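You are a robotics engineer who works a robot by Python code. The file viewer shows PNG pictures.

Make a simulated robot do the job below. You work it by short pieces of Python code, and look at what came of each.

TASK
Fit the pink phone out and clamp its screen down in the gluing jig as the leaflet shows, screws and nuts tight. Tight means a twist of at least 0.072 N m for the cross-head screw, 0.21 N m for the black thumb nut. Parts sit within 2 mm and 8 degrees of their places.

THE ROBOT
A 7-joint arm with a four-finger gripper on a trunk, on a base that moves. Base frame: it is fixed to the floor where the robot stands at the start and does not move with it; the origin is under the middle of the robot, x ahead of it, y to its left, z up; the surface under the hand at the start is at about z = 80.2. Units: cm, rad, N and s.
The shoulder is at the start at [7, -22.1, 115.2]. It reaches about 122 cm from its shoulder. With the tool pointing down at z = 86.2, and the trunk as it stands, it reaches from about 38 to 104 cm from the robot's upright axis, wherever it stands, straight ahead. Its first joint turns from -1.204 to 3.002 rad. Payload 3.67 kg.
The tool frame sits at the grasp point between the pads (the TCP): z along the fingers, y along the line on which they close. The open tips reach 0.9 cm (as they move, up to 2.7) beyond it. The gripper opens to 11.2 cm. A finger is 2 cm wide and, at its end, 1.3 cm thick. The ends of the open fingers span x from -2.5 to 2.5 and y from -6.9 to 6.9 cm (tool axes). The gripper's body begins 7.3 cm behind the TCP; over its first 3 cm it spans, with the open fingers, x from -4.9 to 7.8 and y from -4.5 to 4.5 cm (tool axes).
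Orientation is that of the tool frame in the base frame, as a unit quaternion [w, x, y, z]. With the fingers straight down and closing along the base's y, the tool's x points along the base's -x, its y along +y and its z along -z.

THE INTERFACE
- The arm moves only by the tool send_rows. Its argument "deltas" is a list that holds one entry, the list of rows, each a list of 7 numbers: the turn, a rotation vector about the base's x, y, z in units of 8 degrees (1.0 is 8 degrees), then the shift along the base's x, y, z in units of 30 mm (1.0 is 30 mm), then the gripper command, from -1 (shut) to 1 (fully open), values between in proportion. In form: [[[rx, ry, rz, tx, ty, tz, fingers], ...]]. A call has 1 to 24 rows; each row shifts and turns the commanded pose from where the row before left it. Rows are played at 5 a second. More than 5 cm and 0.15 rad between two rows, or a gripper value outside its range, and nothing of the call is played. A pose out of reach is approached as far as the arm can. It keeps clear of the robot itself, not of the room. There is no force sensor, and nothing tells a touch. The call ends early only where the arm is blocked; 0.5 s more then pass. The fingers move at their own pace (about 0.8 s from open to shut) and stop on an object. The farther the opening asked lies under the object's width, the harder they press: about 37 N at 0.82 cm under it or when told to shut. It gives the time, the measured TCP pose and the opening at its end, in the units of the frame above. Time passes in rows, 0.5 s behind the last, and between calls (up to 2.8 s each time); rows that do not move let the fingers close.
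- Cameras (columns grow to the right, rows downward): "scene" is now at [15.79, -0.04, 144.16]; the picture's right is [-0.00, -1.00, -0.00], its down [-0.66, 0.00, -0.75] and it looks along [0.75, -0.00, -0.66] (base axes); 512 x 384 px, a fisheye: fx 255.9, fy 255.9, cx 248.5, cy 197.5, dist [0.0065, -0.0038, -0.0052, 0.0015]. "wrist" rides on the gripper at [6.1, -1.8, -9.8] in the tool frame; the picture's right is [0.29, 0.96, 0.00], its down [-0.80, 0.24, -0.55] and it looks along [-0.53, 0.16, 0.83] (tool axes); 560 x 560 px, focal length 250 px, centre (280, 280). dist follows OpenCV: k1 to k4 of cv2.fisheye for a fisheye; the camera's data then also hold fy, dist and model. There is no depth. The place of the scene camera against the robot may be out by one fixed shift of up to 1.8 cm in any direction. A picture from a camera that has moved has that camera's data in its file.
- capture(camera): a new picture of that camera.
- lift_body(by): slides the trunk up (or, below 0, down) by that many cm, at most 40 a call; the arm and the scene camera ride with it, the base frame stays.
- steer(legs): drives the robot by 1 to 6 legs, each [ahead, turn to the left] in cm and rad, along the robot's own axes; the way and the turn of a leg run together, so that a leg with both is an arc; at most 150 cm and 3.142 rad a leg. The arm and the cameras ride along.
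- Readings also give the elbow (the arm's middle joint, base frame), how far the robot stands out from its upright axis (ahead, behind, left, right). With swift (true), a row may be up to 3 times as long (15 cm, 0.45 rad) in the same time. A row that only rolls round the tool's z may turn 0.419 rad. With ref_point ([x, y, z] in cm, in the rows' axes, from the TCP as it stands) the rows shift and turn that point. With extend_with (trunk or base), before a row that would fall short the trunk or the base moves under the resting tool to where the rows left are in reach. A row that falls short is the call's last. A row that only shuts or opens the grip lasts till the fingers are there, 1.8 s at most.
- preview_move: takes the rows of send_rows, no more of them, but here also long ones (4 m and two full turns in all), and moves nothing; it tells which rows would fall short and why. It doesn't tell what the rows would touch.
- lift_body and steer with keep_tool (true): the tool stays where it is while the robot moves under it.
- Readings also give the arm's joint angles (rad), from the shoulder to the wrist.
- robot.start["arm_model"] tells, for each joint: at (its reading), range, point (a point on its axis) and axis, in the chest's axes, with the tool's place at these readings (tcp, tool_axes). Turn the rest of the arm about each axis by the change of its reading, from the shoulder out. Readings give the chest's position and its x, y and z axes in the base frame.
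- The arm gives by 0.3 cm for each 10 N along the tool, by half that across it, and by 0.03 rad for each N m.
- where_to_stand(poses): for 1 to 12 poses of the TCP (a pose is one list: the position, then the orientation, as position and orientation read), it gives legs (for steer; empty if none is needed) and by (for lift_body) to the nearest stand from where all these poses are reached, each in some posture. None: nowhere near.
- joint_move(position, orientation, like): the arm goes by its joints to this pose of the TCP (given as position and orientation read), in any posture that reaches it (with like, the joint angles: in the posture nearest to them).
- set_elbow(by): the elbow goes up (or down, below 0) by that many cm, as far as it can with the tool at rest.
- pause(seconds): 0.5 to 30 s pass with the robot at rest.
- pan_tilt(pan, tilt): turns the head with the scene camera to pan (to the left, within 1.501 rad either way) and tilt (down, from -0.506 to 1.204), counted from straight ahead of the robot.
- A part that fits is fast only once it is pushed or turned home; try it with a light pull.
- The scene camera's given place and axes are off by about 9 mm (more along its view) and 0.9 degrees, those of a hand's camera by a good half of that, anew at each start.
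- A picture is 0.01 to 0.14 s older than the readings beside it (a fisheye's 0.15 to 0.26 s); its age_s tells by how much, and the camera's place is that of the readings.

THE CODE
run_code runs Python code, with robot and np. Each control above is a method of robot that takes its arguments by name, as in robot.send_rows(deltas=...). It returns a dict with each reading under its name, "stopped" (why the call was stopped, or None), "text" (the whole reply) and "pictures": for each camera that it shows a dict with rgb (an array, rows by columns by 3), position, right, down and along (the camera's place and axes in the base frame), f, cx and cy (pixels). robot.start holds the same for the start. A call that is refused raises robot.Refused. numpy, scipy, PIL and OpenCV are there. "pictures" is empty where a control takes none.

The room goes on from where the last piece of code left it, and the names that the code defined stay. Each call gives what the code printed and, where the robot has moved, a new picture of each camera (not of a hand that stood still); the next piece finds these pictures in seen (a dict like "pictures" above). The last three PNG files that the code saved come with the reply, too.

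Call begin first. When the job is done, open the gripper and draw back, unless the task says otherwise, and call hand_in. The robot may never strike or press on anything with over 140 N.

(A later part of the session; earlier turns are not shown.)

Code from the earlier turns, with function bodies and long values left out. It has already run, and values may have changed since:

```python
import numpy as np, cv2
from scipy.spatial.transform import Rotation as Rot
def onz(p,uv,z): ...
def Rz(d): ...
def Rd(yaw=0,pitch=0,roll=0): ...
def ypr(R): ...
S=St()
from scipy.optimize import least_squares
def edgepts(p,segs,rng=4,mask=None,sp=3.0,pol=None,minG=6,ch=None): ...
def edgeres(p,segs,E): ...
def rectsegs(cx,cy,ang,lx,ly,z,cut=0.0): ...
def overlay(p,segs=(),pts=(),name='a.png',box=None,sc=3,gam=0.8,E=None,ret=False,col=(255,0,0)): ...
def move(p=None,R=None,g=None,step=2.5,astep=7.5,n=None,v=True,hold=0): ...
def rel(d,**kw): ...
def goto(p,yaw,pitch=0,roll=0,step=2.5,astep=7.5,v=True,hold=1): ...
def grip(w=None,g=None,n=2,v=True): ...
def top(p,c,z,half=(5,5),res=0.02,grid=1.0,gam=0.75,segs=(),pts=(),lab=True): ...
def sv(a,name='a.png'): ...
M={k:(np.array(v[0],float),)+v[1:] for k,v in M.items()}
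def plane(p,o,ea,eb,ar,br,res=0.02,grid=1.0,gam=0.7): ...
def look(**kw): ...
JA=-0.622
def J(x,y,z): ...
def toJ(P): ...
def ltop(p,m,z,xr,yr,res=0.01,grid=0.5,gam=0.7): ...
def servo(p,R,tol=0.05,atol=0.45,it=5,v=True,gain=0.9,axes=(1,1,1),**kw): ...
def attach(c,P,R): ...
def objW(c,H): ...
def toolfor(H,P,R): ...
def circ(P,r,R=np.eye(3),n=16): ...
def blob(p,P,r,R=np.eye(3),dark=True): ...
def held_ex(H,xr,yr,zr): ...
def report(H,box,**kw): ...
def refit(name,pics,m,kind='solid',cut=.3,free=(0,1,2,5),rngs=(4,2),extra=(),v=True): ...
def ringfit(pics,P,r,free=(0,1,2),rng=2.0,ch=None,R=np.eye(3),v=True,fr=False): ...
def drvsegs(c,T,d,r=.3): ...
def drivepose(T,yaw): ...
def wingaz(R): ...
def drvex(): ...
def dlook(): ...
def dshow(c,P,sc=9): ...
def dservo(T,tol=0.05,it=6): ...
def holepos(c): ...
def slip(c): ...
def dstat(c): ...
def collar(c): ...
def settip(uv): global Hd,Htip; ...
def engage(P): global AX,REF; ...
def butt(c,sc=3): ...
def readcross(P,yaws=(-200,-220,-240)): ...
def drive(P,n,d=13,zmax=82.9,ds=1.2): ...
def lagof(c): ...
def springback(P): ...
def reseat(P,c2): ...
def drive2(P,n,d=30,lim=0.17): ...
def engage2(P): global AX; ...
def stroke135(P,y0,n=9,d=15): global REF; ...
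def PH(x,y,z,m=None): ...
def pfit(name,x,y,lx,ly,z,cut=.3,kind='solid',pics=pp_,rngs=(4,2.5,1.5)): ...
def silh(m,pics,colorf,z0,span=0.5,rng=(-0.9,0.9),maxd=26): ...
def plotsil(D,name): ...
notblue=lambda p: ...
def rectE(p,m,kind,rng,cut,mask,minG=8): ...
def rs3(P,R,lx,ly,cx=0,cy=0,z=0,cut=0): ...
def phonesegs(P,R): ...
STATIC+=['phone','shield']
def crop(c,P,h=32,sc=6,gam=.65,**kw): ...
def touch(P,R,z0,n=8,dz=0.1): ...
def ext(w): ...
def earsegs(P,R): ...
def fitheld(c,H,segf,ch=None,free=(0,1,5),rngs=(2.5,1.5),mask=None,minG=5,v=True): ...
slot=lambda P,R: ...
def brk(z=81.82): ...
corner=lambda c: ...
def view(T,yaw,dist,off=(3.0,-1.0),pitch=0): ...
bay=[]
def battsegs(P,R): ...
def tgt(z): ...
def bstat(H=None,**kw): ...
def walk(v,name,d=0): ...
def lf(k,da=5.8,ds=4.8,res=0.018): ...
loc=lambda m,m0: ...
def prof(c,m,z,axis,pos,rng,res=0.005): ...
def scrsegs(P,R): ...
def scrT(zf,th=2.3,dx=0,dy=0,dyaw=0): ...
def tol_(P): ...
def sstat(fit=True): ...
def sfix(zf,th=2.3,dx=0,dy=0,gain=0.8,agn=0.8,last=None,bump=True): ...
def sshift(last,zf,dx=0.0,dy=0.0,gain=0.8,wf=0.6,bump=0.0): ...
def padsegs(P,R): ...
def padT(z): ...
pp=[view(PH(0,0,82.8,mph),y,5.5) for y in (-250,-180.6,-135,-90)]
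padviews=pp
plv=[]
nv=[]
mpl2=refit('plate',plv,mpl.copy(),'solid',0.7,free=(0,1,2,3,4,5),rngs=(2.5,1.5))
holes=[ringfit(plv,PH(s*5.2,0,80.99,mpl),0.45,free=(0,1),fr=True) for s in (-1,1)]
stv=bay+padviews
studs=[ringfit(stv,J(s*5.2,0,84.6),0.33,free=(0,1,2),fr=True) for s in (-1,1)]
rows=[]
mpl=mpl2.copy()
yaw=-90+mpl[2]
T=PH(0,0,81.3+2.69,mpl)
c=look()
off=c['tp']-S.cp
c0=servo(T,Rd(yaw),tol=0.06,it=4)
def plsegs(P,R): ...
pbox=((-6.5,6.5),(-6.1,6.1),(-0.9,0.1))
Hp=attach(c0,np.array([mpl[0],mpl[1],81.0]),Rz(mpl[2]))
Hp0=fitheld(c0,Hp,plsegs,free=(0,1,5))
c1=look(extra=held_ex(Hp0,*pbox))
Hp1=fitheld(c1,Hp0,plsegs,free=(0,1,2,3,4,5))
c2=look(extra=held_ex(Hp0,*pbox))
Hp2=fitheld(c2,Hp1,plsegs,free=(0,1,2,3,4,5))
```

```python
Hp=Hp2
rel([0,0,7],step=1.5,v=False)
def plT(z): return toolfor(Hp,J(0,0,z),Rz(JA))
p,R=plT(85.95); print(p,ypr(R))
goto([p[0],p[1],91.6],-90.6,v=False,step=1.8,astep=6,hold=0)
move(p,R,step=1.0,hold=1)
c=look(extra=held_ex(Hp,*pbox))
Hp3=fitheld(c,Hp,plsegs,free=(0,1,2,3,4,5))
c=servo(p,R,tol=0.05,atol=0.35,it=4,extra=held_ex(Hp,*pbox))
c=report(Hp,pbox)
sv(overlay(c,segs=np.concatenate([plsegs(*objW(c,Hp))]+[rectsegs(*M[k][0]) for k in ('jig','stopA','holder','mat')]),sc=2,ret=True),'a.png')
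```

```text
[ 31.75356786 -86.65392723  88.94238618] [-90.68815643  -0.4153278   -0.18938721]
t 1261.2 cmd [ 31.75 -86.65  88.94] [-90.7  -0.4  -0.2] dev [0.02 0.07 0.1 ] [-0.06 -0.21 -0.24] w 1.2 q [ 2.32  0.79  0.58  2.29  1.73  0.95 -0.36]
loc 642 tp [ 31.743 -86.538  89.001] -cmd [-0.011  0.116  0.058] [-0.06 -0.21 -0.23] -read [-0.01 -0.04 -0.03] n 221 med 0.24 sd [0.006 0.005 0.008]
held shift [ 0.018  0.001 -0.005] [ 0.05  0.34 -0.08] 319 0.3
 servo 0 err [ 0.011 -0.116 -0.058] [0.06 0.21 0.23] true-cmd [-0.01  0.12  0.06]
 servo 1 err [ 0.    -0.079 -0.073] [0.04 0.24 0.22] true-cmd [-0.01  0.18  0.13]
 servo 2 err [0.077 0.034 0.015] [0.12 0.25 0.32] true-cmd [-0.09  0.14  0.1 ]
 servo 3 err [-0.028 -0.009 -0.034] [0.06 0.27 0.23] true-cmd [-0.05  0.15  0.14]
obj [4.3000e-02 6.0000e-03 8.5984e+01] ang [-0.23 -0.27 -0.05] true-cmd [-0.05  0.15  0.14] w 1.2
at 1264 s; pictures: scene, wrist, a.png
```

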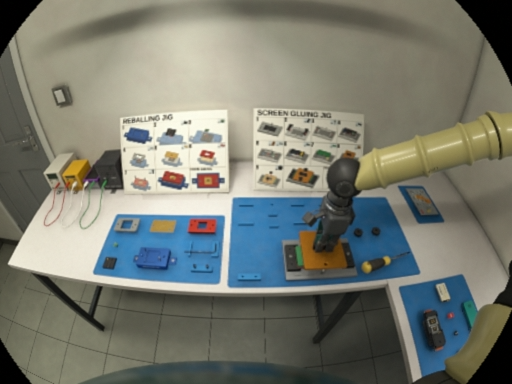

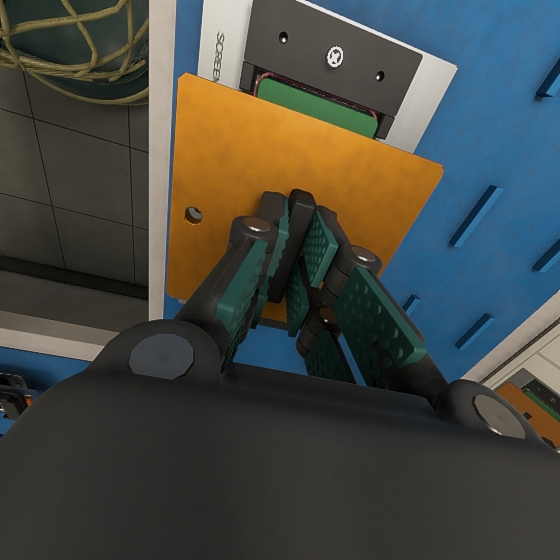

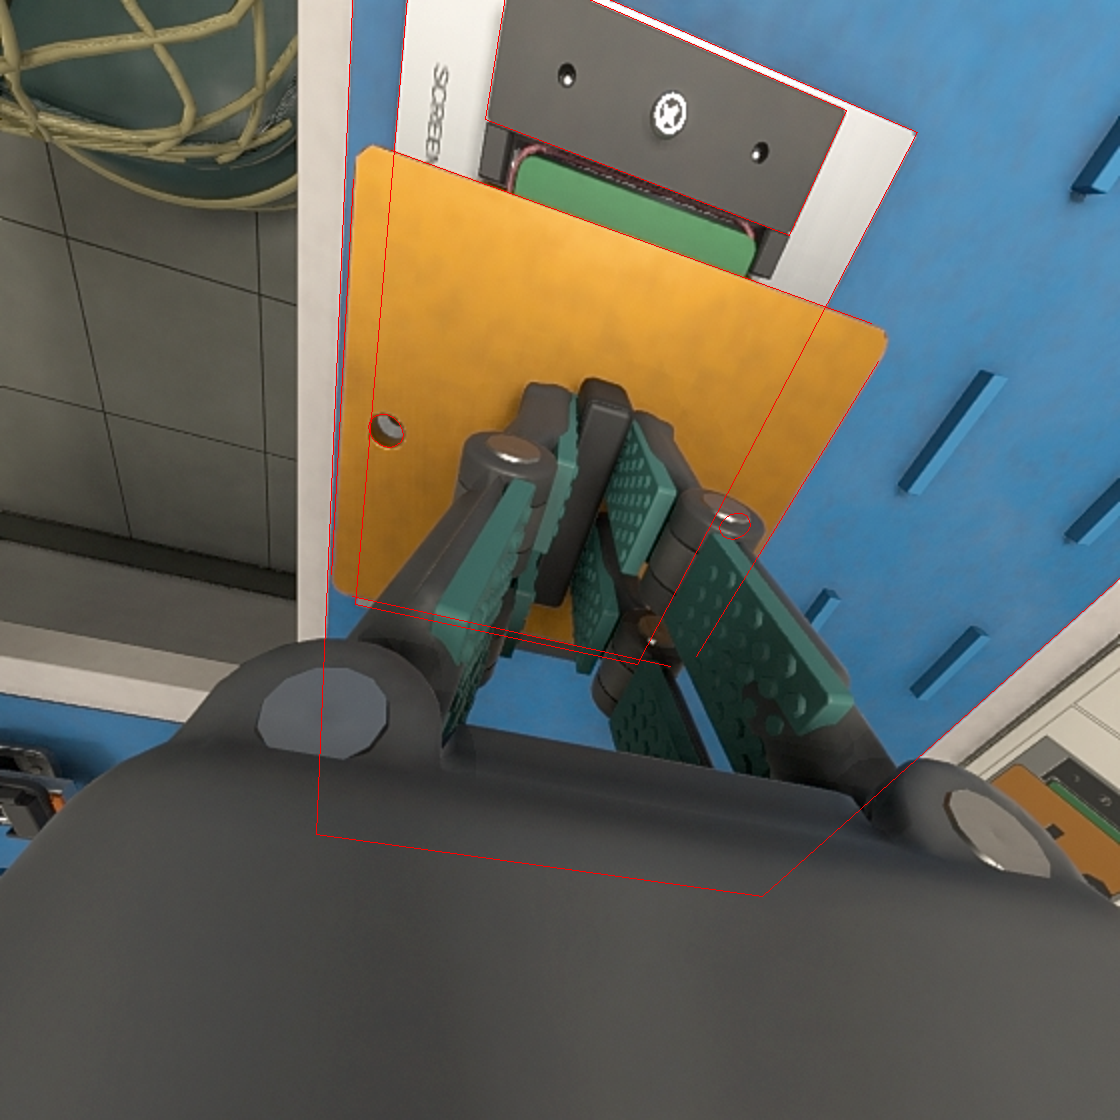

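```python
base=(c['tp']-S.cp)[2]
def pstep(z,gain=0.7):
    global c
    P,R=objW(c,Hp); e=J(0,0,z)-P; e[:2]*=gain
    e[2]=z-(P[2]-((c['tp']-S.cp)[2]-base))
    move(S.cp+e,step=0.4,hold=1,v=False); c=report(Hp,pbox); return (c['tp']-S.cp)[2]-base
for z in (85.55,85.3,85.1,84.8,84.4,84.0,83.7):
    d=pstep(z)
    if d>0.15: print('load',d); break
sv(overlay(c,segs=plsegs(*objW(c,Hp)),box=(140,40,470,350),sc=3,ret=True),'a.png')
```

```text
obj [-2.0000e-03  7.0000e-03  8.5556e+01] ang [-0.29 -0.25 -0.04] true-cmd [-0.06  0.16  0.15] w 1.2
obj [ 1.6000e-02 -3.1000e-02  8.5311e+01] ang [-0.31 -0.29 -0.05] true-cmd [-0.05  0.13  0.15] w 1.2
obj [5.5000e-02 3.2000e-02 8.5192e+01] ang [-0.26 -0.24 -0.12] true-cmd [0.   0.17 0.23] w 1.2
obj [-1.4000e-02 -3.6000e-02  8.4851e+01] ang [-0.23 -0.28 -0.07] true-cmd [-0.03  0.12  0.19] w 1.2
obj [-7.7000e-02  1.5400e-01  8.4399e+01] ang [-0.29 -0.25 -0.15] true-cmd [-0.1   0.29  0.14] w 1.2
obj [-3.0000e-02 -3.8000e-02  8.4011e+01] ang [-0.15 -0.24 -0.05] true-cmd [-0.11  0.2   0.15] w 1.2
obj [ 7.0000e-03 -5.0000e-02  8.3688e+01] ang [-0.12 -0.3   0.03] true-cmd [-0.09  0.16  0.13] w 1.2
at 1268 s; pictures: scene, wrist, a.png
```

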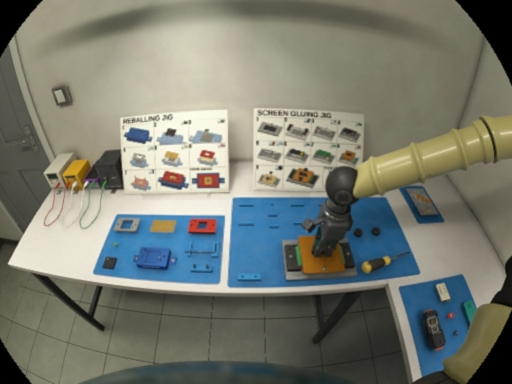

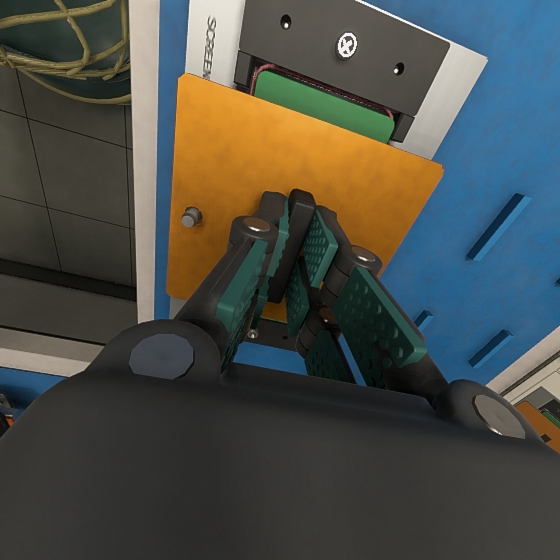

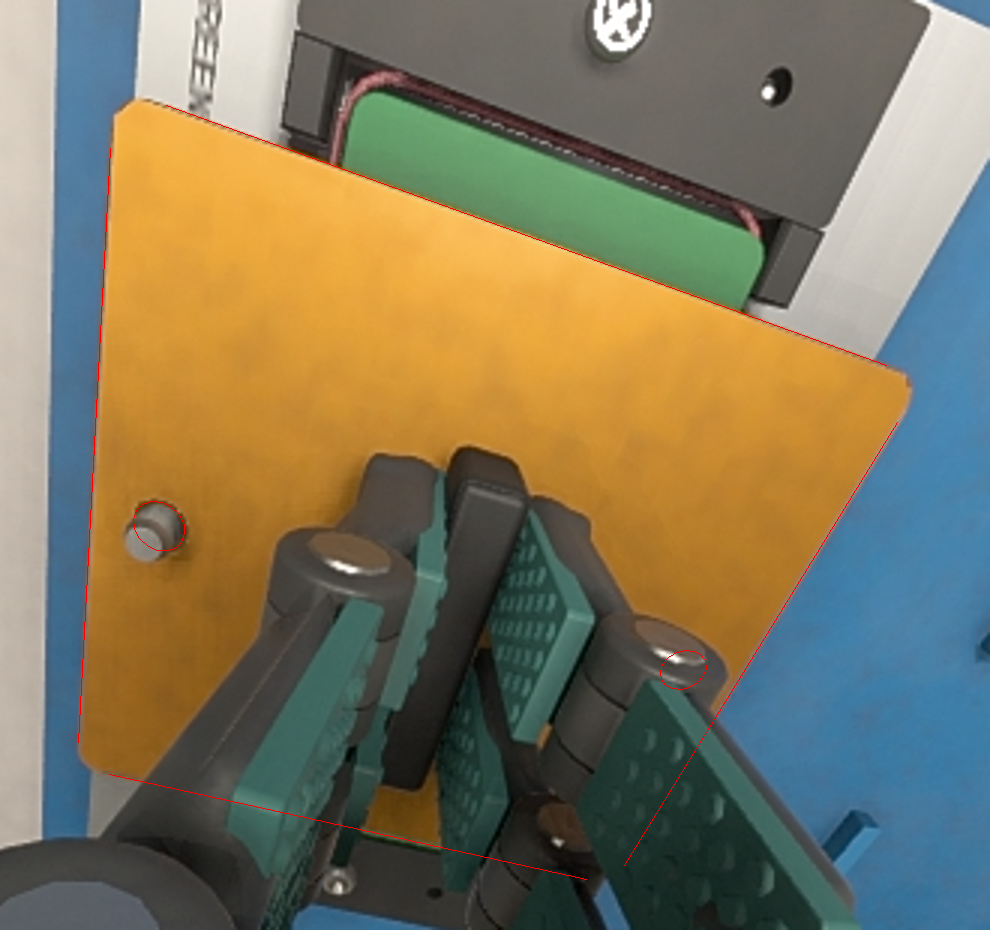

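```python
for z in (83.55,83.45,83.36):
    d=pstep(z)
    if d>0.12: break
rel([0,0,0.1],n=1,v=False)
grip(2.6,n=2,v=False)
rel([0,0,3.0],step=1.2,v=False)
grip(11.2,n=3,v=False)
if 'green' in STATIC: STATIC.remove('green')
pv_=[view(J(0,0,83.6),y,6.5) for y in (-90,-135,-180,-45,0)]
mpj=refit('plate',pv_,np.r_[J(0,0,0)[:2],JA,12.784,11.974,83.56],'solid',0.7,free=(0,1,2,5),rngs=(3,1.5))
sv(np.hstack([ltop(c,mpj,83.56,(-8,8),(-11,11),res=0.025,grid=1) for c in (pv_[2],pv_[4])]),'a.png')
```

```text
obj [ 2.6000e-02 -3.3000e-02  8.3563e+01] ang [-0.24 -0.22 -0.12] true-cmd [-0.07  0.15  0.15] w 1.2
obj [8.2000e-02 2.4000e-02 8.3562e+01] ang [-0.16 -0.1  -0.07] true-cmd [0.01 0.18 0.25] w 1.2
obj [2.2000e-02 3.4000e-02 8.3538e+01] ang [-0.2  -0.19 -0.02] true-cmd [0.01 0.2  0.32] w 1.2
loc 658 tp [ 32.773 -89.438  90.313] -cmd [0.037 0.227 0.213] [ 0.19  0.26 -0.49] -read [ 0.01  0.07 -0.  ] n 165 med 0.26 sd [0.007 0.014 0.008]
loc 659 tp [ 30.32  -89.373  90.311] -cmd [-0.002  0.12   0.211] [ 0.04 -0.38 -0.24] -read [-0.01  0.02 -0.01] n 270 med 0.15 sd [0.007 0.008 0.008]
loc 660 tp [ 28.72  -87.542  90.313] -cmd [-0.016  0.123  0.213] [-0.16  0.25 -0.25] -read [ 0.03 -0.03 -0.03] n 278 med 0.21 sd [0.006 0.007 0.006]
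loc 661 tp [ 34.602 -87.964  90.261] -cmd [0.037 0.115 0.161] [ 0.38  0.26 -0.29] -read [ 0.03 -0.08 -0.05] n 259 med 0.17 sd [0.006 0.008 0.01 ]
loc 662 tp [ 34.771 -85.513  90.223] -cmd [0.035 0.152 0.123] [ 0.24  0.12 -0.39] -read [-0.07  0.04 -0.04] n 371 med 0.19 sd [0.005 0.007 0.006]
plate jig xy z [2.8000e-02 1.6000e-02 8.3499e+01] ang -0.5 size [12.784 11.974] sd [0.001 0.002 0.019 0.003] n 1109 med 0.31
at 1285 s; pictures: scene, wrist, a.png
```

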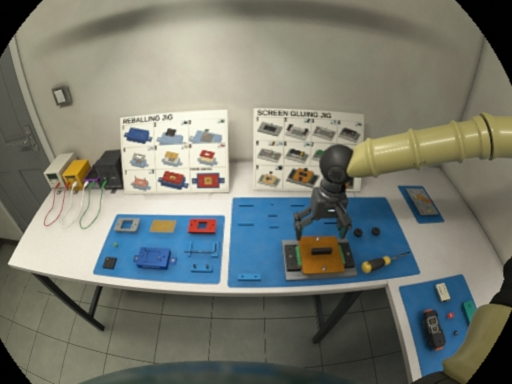

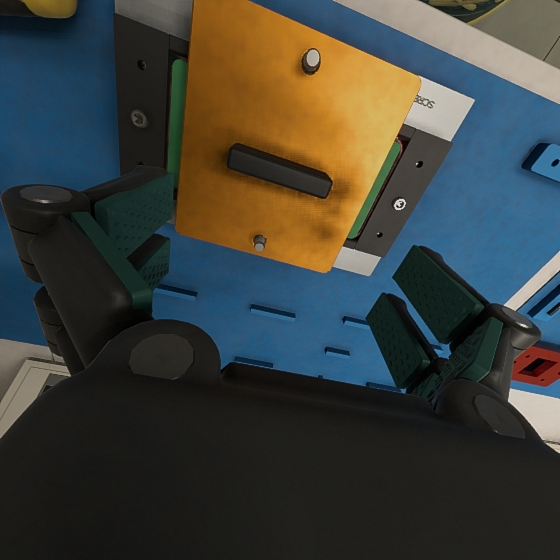

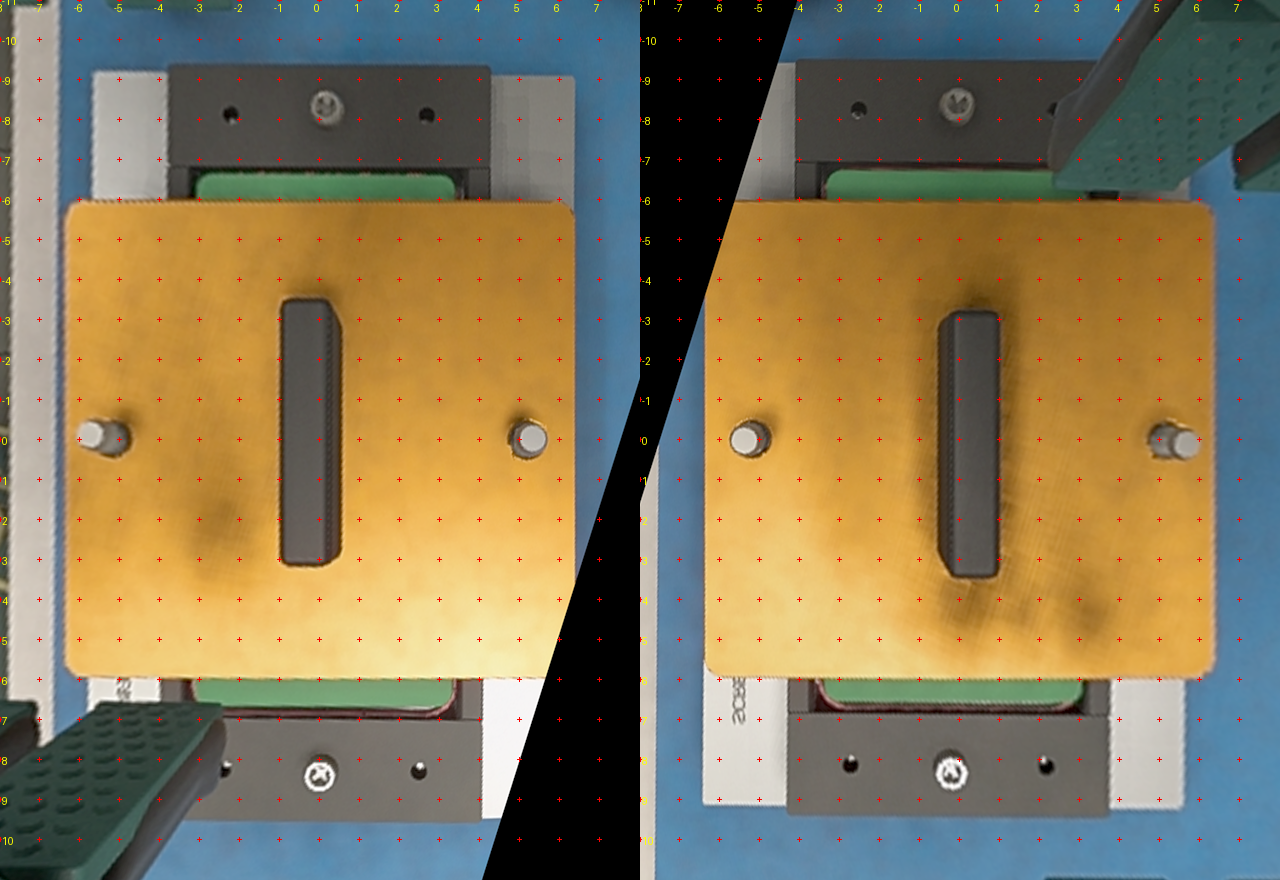

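```python
def octv(P,r,a,R=np.eye(3)):
    t=np.radians(a+22.5+45*np.arange(9)); rr=r/np.cos(np.radians(22.5))
    return np.c_[rr*np.cos(t),rr*np.sin(t),0*t]@R.T+P
def octsegs(P,r,a,R=np.eye(3),cut=0.12):
    v=octv(P,r,a,R); return np.array([[v[i]+(v[i+1]-v[i])*cut,v[i+1]-(v[i+1]-v[i])*cut] for i in range(8)])
ims=[]
for cen in ((40.4,-101.5),(40.5,-108)):
    ims.append(np.hstack([plane(c,[cen[0],cen[1],81.4],np.array([1.,0,0]),np.array([0,1.,0]),(-2.3,2.3),(-2.3,2.3),0.015,1,0.6) for c in nv]))
sv(np.vstack(ims),'a.png')
```

```text
at 1285 s; pictures: a.png
```

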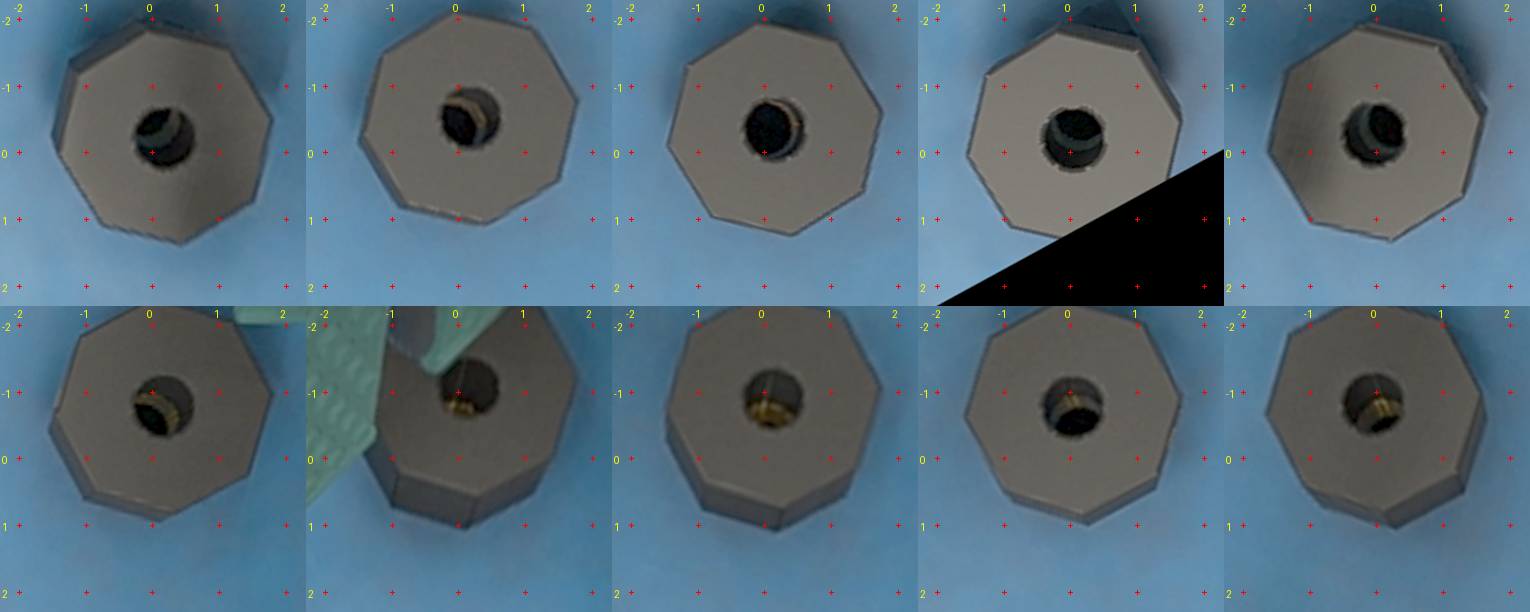

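```python
def nutfit(pics,x0,rngs=(4,2,1.5),free=(0,1,2,3,4)):
    x=np.array(x0,float); free=list(free)
    sf=lambda x: np.concatenate([octsegs(x[:3],x[3],x[4]),circ(x[:3],0.46)])
    for k in rngs:
        obs=[(c,edgepts(c,sf(x),k,None,sp=2,minG=5)) for c in pics]; xb=x.copy()
        def f(y):
            z=xb.copy(); z[free]=y; s=sf(z); e=np.concatenate([edgeres(c,s,E) for c,E in obs if len(E)])/0.5
            return e/(1+e**2)**.5
        o=least_squares(f,x[free],x_scale=0.05); x[free]=o.x
    print('nut',x.round(3),len(o.fun),np.median(np.abs(o.fun)).round(2)); return x
def holetri(pics,P):
    pts=[]
    for c in pics: pts.append(onz(c,blob(c,P,0.6),P[2]) if 0 else None)
n1=nutfit(nv,[40.48,-101.75,81.8,1.46,12]); n2=nutfit([nv[i] for i in (0,2,3,4)],[40.58,-108.6,81.8,1.46,19])
ims=[]
for n_ in (n1,n2):
    ims.append(np.hstack([crop(c,n_[:3],h=45,sc=3,segs=np.concatenate([octsegs(n_[:3],n_[3],n_[4]),octsegs(np.r_[n_[:2],80.19],n_[3],n_[4]),circ(n_[:3],0.46)])) for c in nv]))
sv(np.vstack(ims),'a.png')
```

```text
nut [  40.461 -101.845   82.01     1.439   13.347] 466 0.57
nut [  40.552 -108.669   81.93     1.466   17.256] 358 0.51
at 1285 s; pictures: a.png
```

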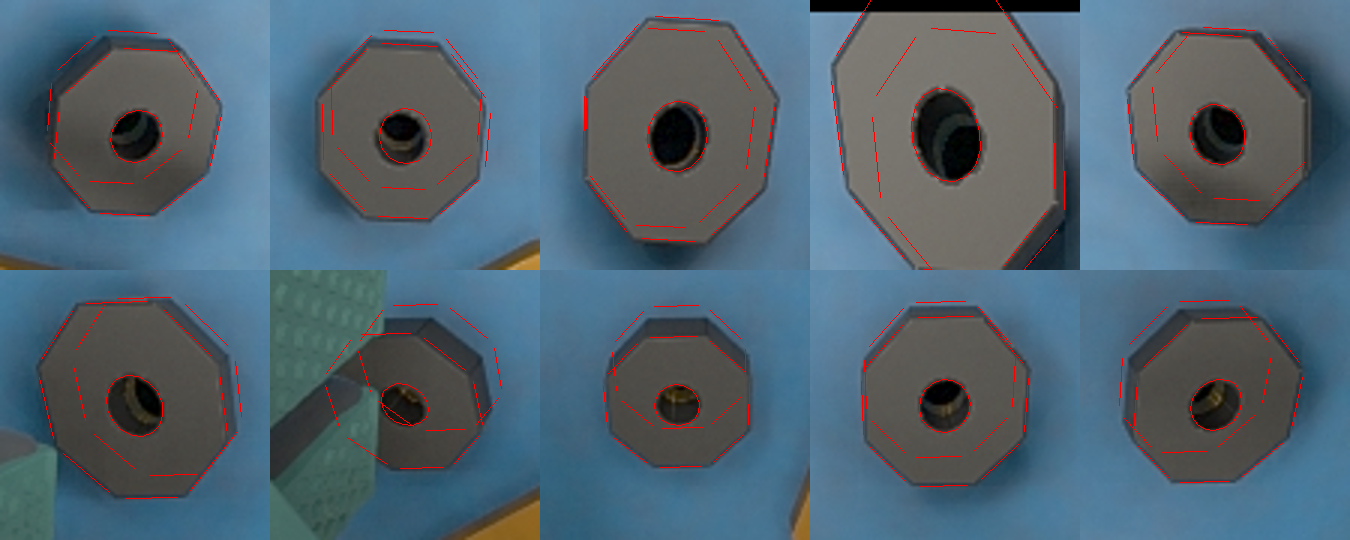

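```python
STATIC.append('plate')
print(Rd(-180,30)@[0,0,1], Rd(-180,-30)@[0,0,1])
goto([36,-90,92],-30,v=False,hold=0)
goto([48,-105.5,90],-180,v=False,hold=0)
pt=30 if (Rd(-180,30)@[0,0,1])[0]<0 else -30
goto([48.5,-106.5,84.0],-180,pt,v=False,hold=2)
c=look(); csd=c
print(c['position'])
sv(np.hstack([crop(c,n_[:3]-[0,0,0.8],h=36,sc=9,segs=np.concatenate([octsegs(n_[:3],n_[3],n_[4]),circ(np.r_[n_[:2],80.19],0.7)])) for n_ in (n1,n2)]),'a.png')
```

```text
[-5.00000000e-01 -6.12323400e-17 -8.66025404e-01] [ 5.00000000e-01  6.12323400e-17 -8.66025404e-01]
loc 663 tp [  48.561 -106.369   84.211] -cmd [0.061 0.131 0.211] [ 0.23 -0.25 -0.29] -read [ 0.01 -0.01 -0.  ] n 47 med 0.12 sd [0.029 0.023 0.015]
[  58.56541524 -104.37644839   90.12185286]
at 1292 s; pictures: scene, wrist, a.png
```

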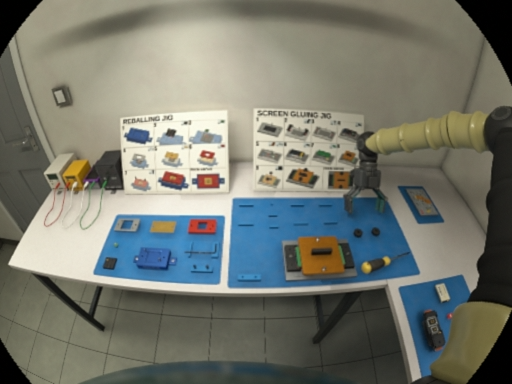

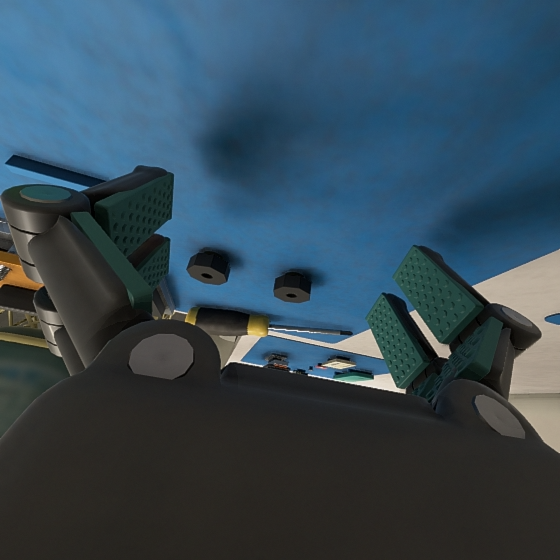

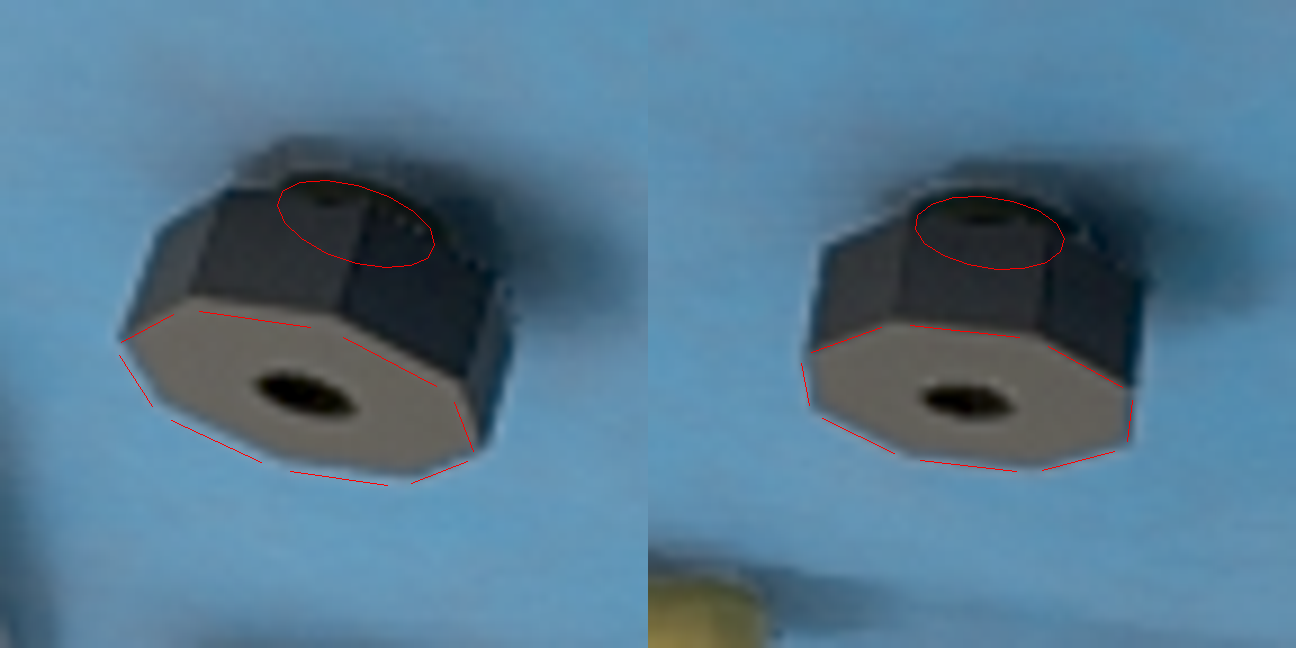

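```python
n1=nutfit(nv+[csd],[n1[0],n1[1],81.89,1.47,13.3],rngs=(2,1.5),free=(0,1,2,4)); n2=nutfit([nv[i] for i in (0,2,3,4)]+[csd],[n2[0],n2[1],81.89,1.47,17.3],rngs=(2,1.5),free=(0,1,2,4))
goto([47,-106,88],-180,0,v=False,hold=0)
yaw=n1[4]+22.5-45
goto([n1[0],n1[1],89],yaw,v=False,hold=0,astep=8); grip(4.3,n=3,v=False)
T=np.r_[n1[:2],80.76+2.72]
goto(T+[0,0,2.0],yaw,v=False,hold=1)
c=look(); off=c['tp']-S.cp
n1b=nutfit([c],n1,rngs=(3,1.5),free=(0,1,4))
sv(overlay(c,segs=np.concatenate([octsegs(n1[:3],n1[3],n1[4]),circ(n1[:3],0.46),rectsegs(*M['jig'][0])]),sc=2,ret=True),'a.png')
print(S.q)
```

```text
nut [  40.472 -101.839   81.91     1.47    13.055] 500 0.64
nut [  40.558 -108.682   81.9      1.47    17.075] 415 0.51
loc 664 tp [  40.484 -101.474   85.678] -cmd [0.013 0.365 0.198] [ 0.15 -0.07 -0.24] -read [ 0.03 -0.07 -0.05] n 168 med 0.14 sd [0.005 0.008 0.008]
nut [  40.472 -101.894   81.91     1.47    11.672] 86 0.3
[ 2.236  1.018  0.571  2.026  1.714  1.063 -2.168]
at 1301 s; pictures: scene, wrist, a.png
```

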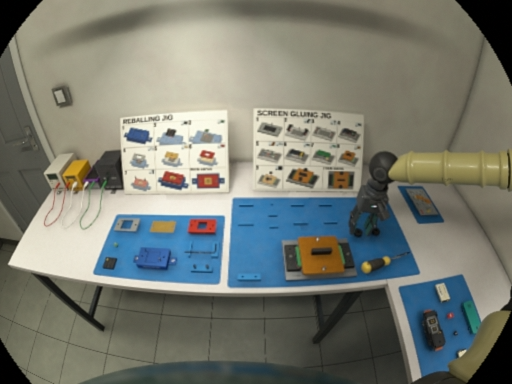

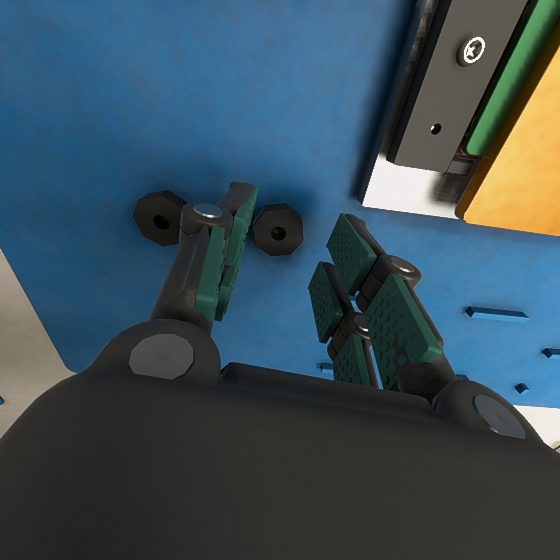

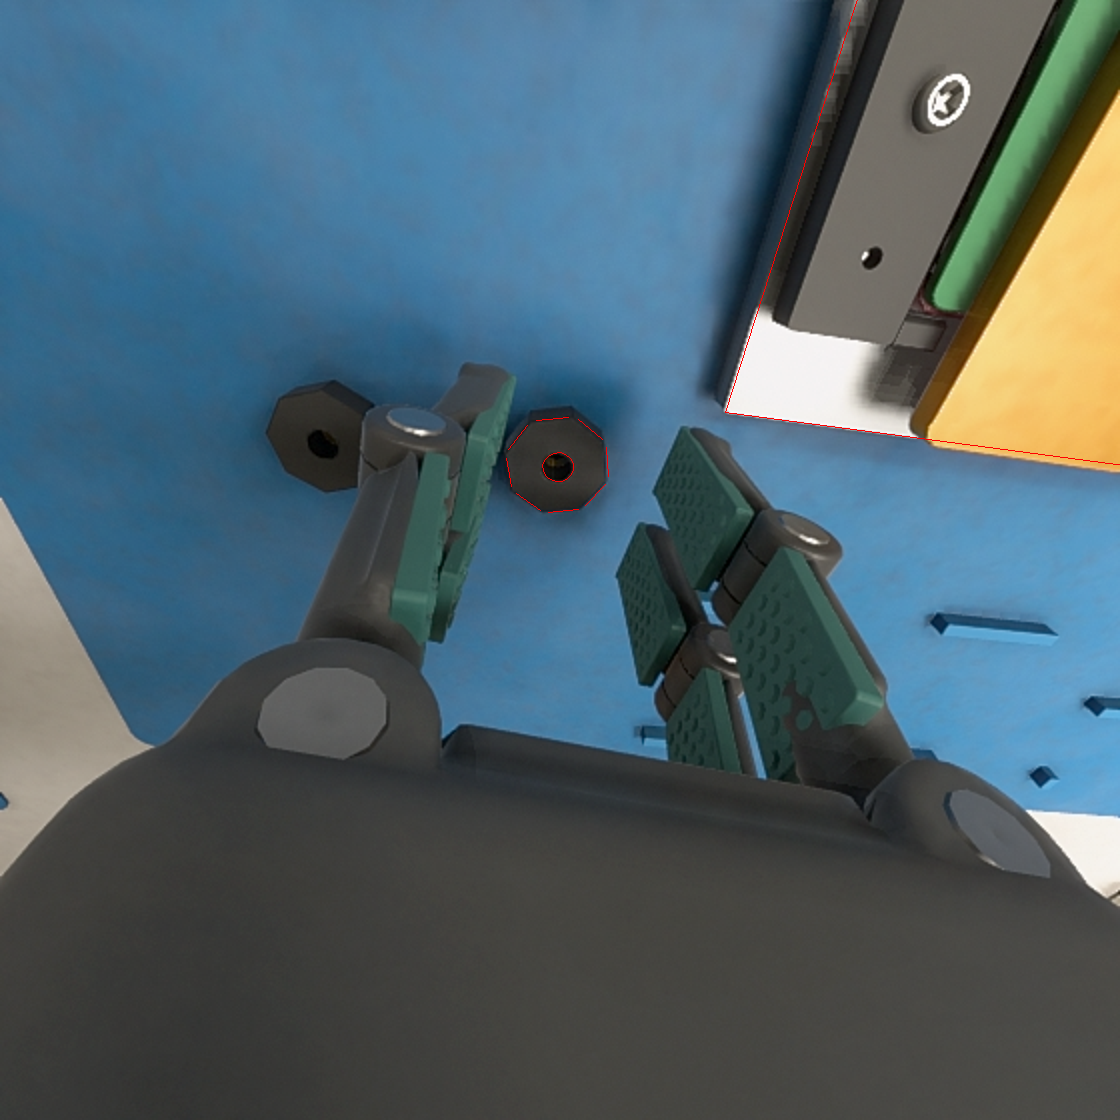

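```python
move(T-off+[0,0,1.4],step=1,hold=1,v=False)
c=look(); off=c['tp']-S.cp
move(T-off+[0,0,0.4],step=1,hold=0,v=False); move(T-off,n=1,hold=1,v=False)
c0=servo(T,Rd(yaw),tol=0.07,it=3)
def nutsegs(P,R): return np.concatenate([octsegs(P,1.46,0,R),circ(P,0.46,R)])
nbox=((-1.7,1.7),(-1.7,1.7),(-1.7,0.1))
Hn=attach(c0,n1[:3],Rz(n1[4]))
Hn0=fitheld(c0,Hn,nutsegs,free=(0,1,5))
grip(2.2,n=3)
c1=look(extra=held_ex(Hn0,*nbox))
Hn1=fitheld(c1,Hn0,nutsegs,free=(0,1,5))
rel([0,0,1.0],n=2,hold=1)
c2=look(extra=held_ex(Hn0,*nbox))
Hn2=fitheld(c2,Hn1,nutsegs,free=(0,1,5))
for H in (Hn0,Hn1,Hn2): print(Rot.from_matrix(H[1]).as_euler('ZYX',degrees=True).round(2), H[0])
sv(np.hstack([crop(cc,objW(cc,HH)[0],h=55,sc=5,segs=nutsegs(*objW(cc,HH))) for cc,HH in ((c0,Hn0),(c1,Hn1),(c2,Hn2))]),'a.png')
```

```text
loc 665 tp [  40.477 -102.014   84.842] -cmd [0.018 0.191 0.16 ] [ 0.23 -0.12 -0.25] -read [ 0.04 -0.04 -0.12] n 164 med 0.16 sd [0.005 0.008 0.007]
 servo 0 err [ 0.04   0.116 -0.033] [-0.24  0.07  0.26] true-cmd [-0.02  0.07  0.19]
 servo 1 err [-0.042 -0.041  0.039] [-0.19  0.11  0.24] true-cmd [0.02 0.13 0.15]
held shift [-0.007 -0.058  0.   ] [0.   0.   0.67] 92 0.43
t 1304.6 cmd [  40.49 -101.92   83.29] [-9.4 -0.  -0. ] dev [-0.06  0.17  0.15] [ 0.35 -0.1  -0.28] w 2.8 q [ 2.2   1.01  0.56  2.02  1.69  1.03 -2.17]
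loc 668 tp [  40.517 -101.801   83.447] -cmd [0.027 0.123 0.157] [ 0.3  -0.08 -0.27] -read [ 0.09 -0.02 -0.04] n 127 med 0.16 sd [0.005 0.009 0.008]
held shift [0.104 0.091 0.   ] [0.   0.   1.73] 83 0.48
t 1305.5 cmd [  40.49 -101.92   84.29] [-9.4 -0.  -0. ] dev [-0.03  0.02  0.21] [ 0.35 -0.1  -0.28] w 2.8 q [ 2.22  1.02  0.56  2.02  1.7   1.05 -2.17]
loc 669 tp [  40.445 -101.834   84.539] -cmd [-0.045  0.091  0.25 ] [ 0.34 -0.04 -0.26] -read [ 0.05 -0.05  0.02] n 158 med 0.16 sd [0.005 0.008 0.008]
held shift [-0.002  0.009  0.   ] [ 0.    0.   -0.14] 86 0.51
[ 1.5658e+02 -1.5000e-01  1.7984e+02] [ 0.02070296 -0.10854754  1.53093057]
[ 1.5486e+02 -1.6000e-01  1.7984e+02] [-0.0387672   0.0159967   1.53146387]
[ 1.5500e+02 -1.6000e-01  1.7984e+02] [-0.03317902  0.02292799  1.53148141]
at 1306 s; pictures: scene, wrist, a.png
```

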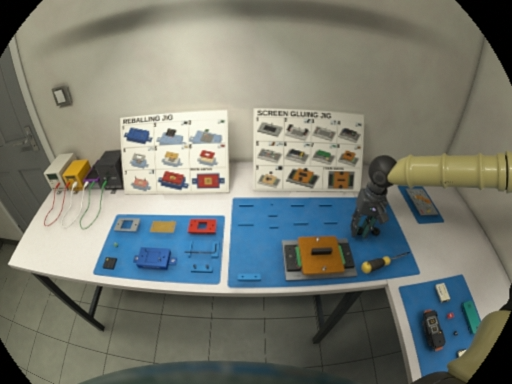

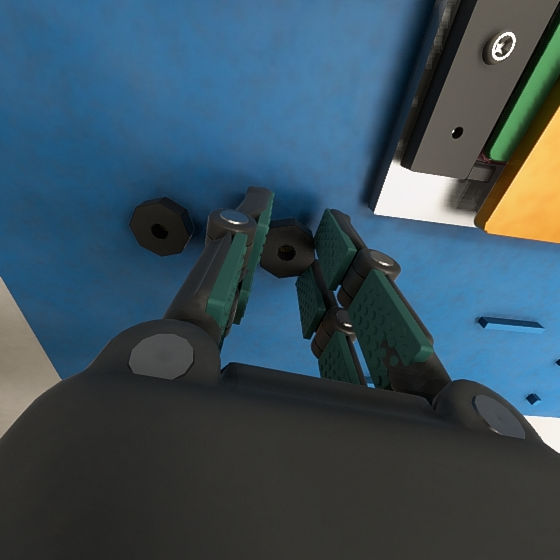

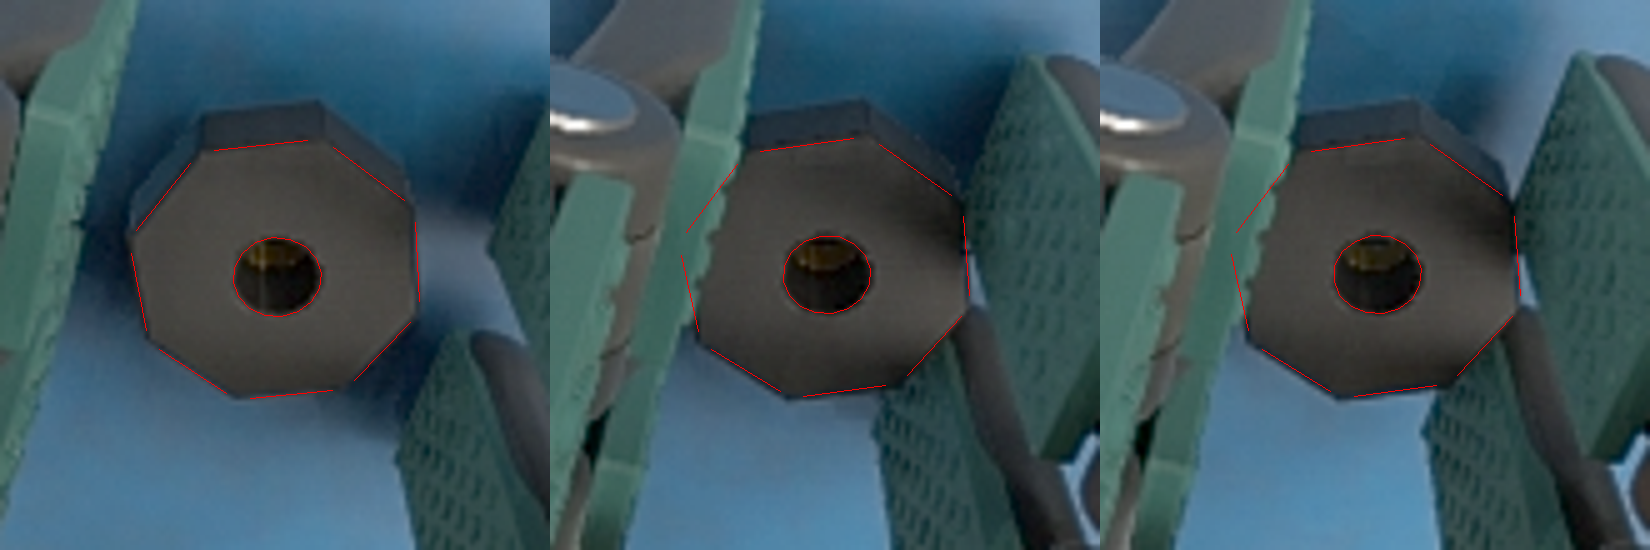

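```python
Hn=(np.array([-0.03,0.02,1.531]),Hn2[1])
rel([0,0,6.5],step=1.5,v=False)
SF=J(5.2,0,84.6); SN=J(-5.2,0,84.6)
Y0=10
def nutT(Sp,zb,yaw): 
    R=Rd(yaw); return np.r_[Sp[:2],zb]-R@(Hn[0]+[0,0,1.7]),R
p,R=nutT(SF,85.6,Y0)
goto([p[0],p[1],90.8],Y0,v=False,step=2,hold=0)
goto(p,Y0,step=1.0,hold=1)
c=look(extra=held_ex(Hn,*nbox))
c=servo(p,R,tol=0.06,atol=0.4,it=3,extra=held_ex(Hn,*nbox))
off=c['tp']-S.cp
p,R=nutT(SF,84.75,Y0)
move(p-off,step=0.5,hold=1,v=False)
c=servo(p,R,tol=0.04,atol=0.4,it=5,extra=held_ex(Hn,*nbox))
Hn3=fitheld(c,Hn,nutsegs,free=(0,1,5))
sv(overlay(c,segs=np.concatenate([nutsegs(*objW(c,Hn))]+[rectsegs(*M[k][0]) for k in ('jig','stopA','stopB','plate')]+[circ(SN,0.3)]),sc=2,ret=True),'a.png'); print(S.q)
```

```text
t 1310.1 cmd [ 36.91 -86.75  88.83] [10. -0.  0.] dev [-0.05 -0.2   0.31] [ 0.1  -0.05 -0.43] w 2.8 q [ 2.21  0.82  0.69  2.17  1.74  1.03 -2.2 ]
loc 670 tp [ 36.959 -86.728  89.081] -cmd [0.049 0.019 0.25 ] [ 0.1  -0.06 -0.36] -read [ 0.05  0.1  -0.01] n 436 med 0.23 sd [0.005 0.004 0.004]
 servo 0 err [-0.049 -0.019 -0.25 ] [-0.1   0.06  0.36] true-cmd [0.05 0.02 0.25]
 servo 1 err [-0.03  -0.019 -0.019] [-0.1   0.02  0.36] true-cmd [0.07 0.04 0.24]
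 servo 0 err [ 0.131 -0.019 -0.033] [-0.06  0.07  0.33] true-cmd [-0.06  0.05  0.28]
 servo 1 err [ 0.003 -0.057  0.043] [-0.06  0.08  0.34] true-cmd [-0.05  0.11  0.23]
 servo 2 err [-0.057 -0.027 -0.001] [-0.06  0.04  0.35] true-cmd [0.01 0.13 0.24]
 servo 3 err [ 0.075 -0.034  0.021] [-0.09  0.09  0.35] true-cmd [-0.07  0.16  0.22]
 servo 4 err [ 0.004 -0.005 -0.061] [-0.08  0.04  0.31] true-cmd [-0.07  0.16  0.28]
 servo 5 err [-0.029 -0.024  0.016] [-0.06  0.02  0.35] true-cmd [-0.04  0.19  0.26]
held shift [ 0.048 -0.011  0.   ] [ 0.   0.  -0.2] 78 0.4
[ 2.196  0.81   0.686  2.164  1.726  1.019 -2.187]
at 1317 s; pictures: scene, wrist, a.png
```

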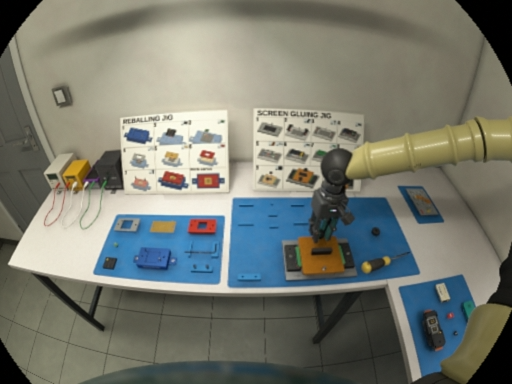

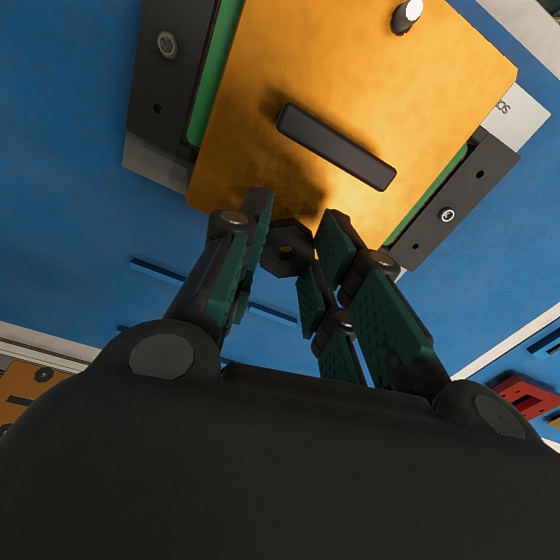

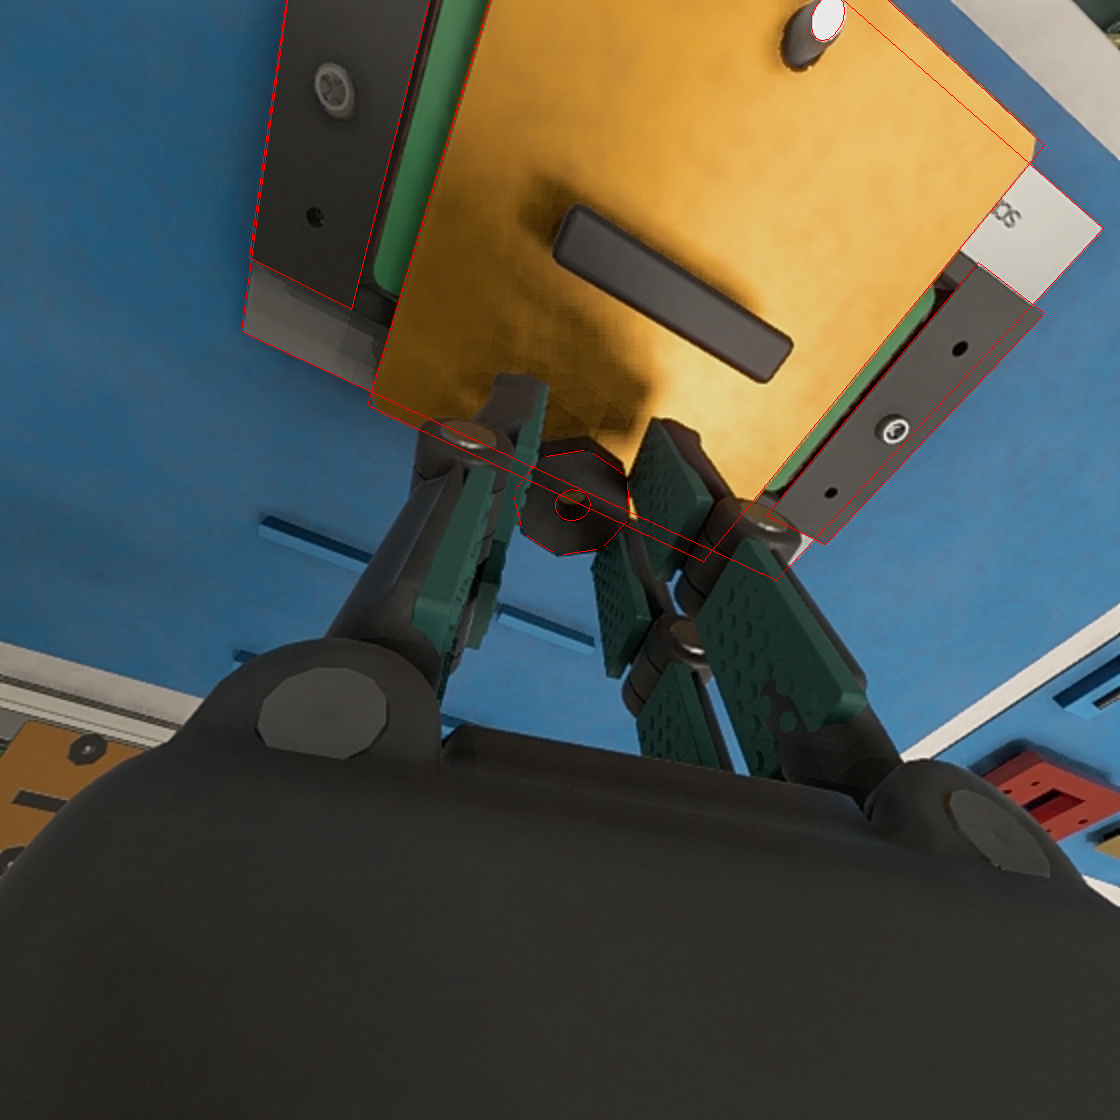

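```python
Hn=(np.array([0,0,1.531]),Hn[1])
def nstat(Sp,tag=''):
    c=look(v=False,extra=held_ex(Hn,*nbox)); B=c['tp']+c['tR']@(Hn[0]+[0,0,1.7]); d=c['tp']-S.cp
    print(tag,'off',(B-Sp)[:2].round(3).tolist(),'zb',B[2].round(3),'t-c',d.round(2).tolist(),'lag',lagof(c).round(2).tolist(),'w',S.w,'q7',S.q[6])
    return c,B,d
c,B,d0=nstat(SF)
for k in range(10):
    e=SF-B; e[2]=0
    rel(0.6*e+[0,0,-0.12],n=1,hold=1,v=False); c,B,d=nstat(SF)
    if d[2]-d0[2]>0.13: break
sv(crop(c,objW(c,Hn)[0],h=55,sc=6,segs=nutsegs(*objW(c,Hn))),'a.png')
```

```text
off [0.004, 0.003] zb 84.734 t-c [-0.04, 0.19, 0.26] lag [0.06, -0.02, -0.35] w 2.8 q7 -2.187
 off [0.021, -0.057] zb 84.582 t-c [-0.02, 0.13, 0.22] lag [0.09, -0.04, -0.33] w 2.8 q7 -2.187
 off [0.043, 0.002] zb 84.535 t-c [0.01, 0.15, 0.3] lag [0.07, -0.05, -0.32] w 2.8 q7 -2.185
 off [0.031, 0.031] zb 84.473 t-c [0.03, 0.19, 0.36] lag [0.02, -0.05, -0.32] w 2.8 q7 -2.183
 off [-0.02, 0.027] zb 84.282 t-c [-0.0, 0.2, 0.28] lag [0.04, -0.05, -0.37] w 2.8 q7 -2.183
 off [-0.002, -0.042] zb 84.142 t-c [0.0, 0.14, 0.26] lag [0.09, -0.03, -0.35] w 2.8 q7 -2.183
 off [-0.027, 0.007] zb 84.005 t-c [-0.02, 0.17, 0.25] lag [0.03, -0.02, -0.37] w 2.8 q7 -2.18
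 off [-0.025, -0.025] zb 83.977 t-c [-0.04, 0.14, 0.34] lag [0.1, -0.01, -0.37] w 2.8 q7 -2.182
 off [-0.038, 0.019] zb 83.901 t-c [-0.06, 0.17, 0.38] lag [0.01, 0.0, -0.35] w 2.8 q7 -2.18
 off [-0.039, 0.018] zb 83.899 t-c [-0.09, 0.19, 0.5] lag [-0.06, 0.03, -0.35] w 2.8 q7 -2.18
at 1322 s; pictures: scene, wrist, a.png
```

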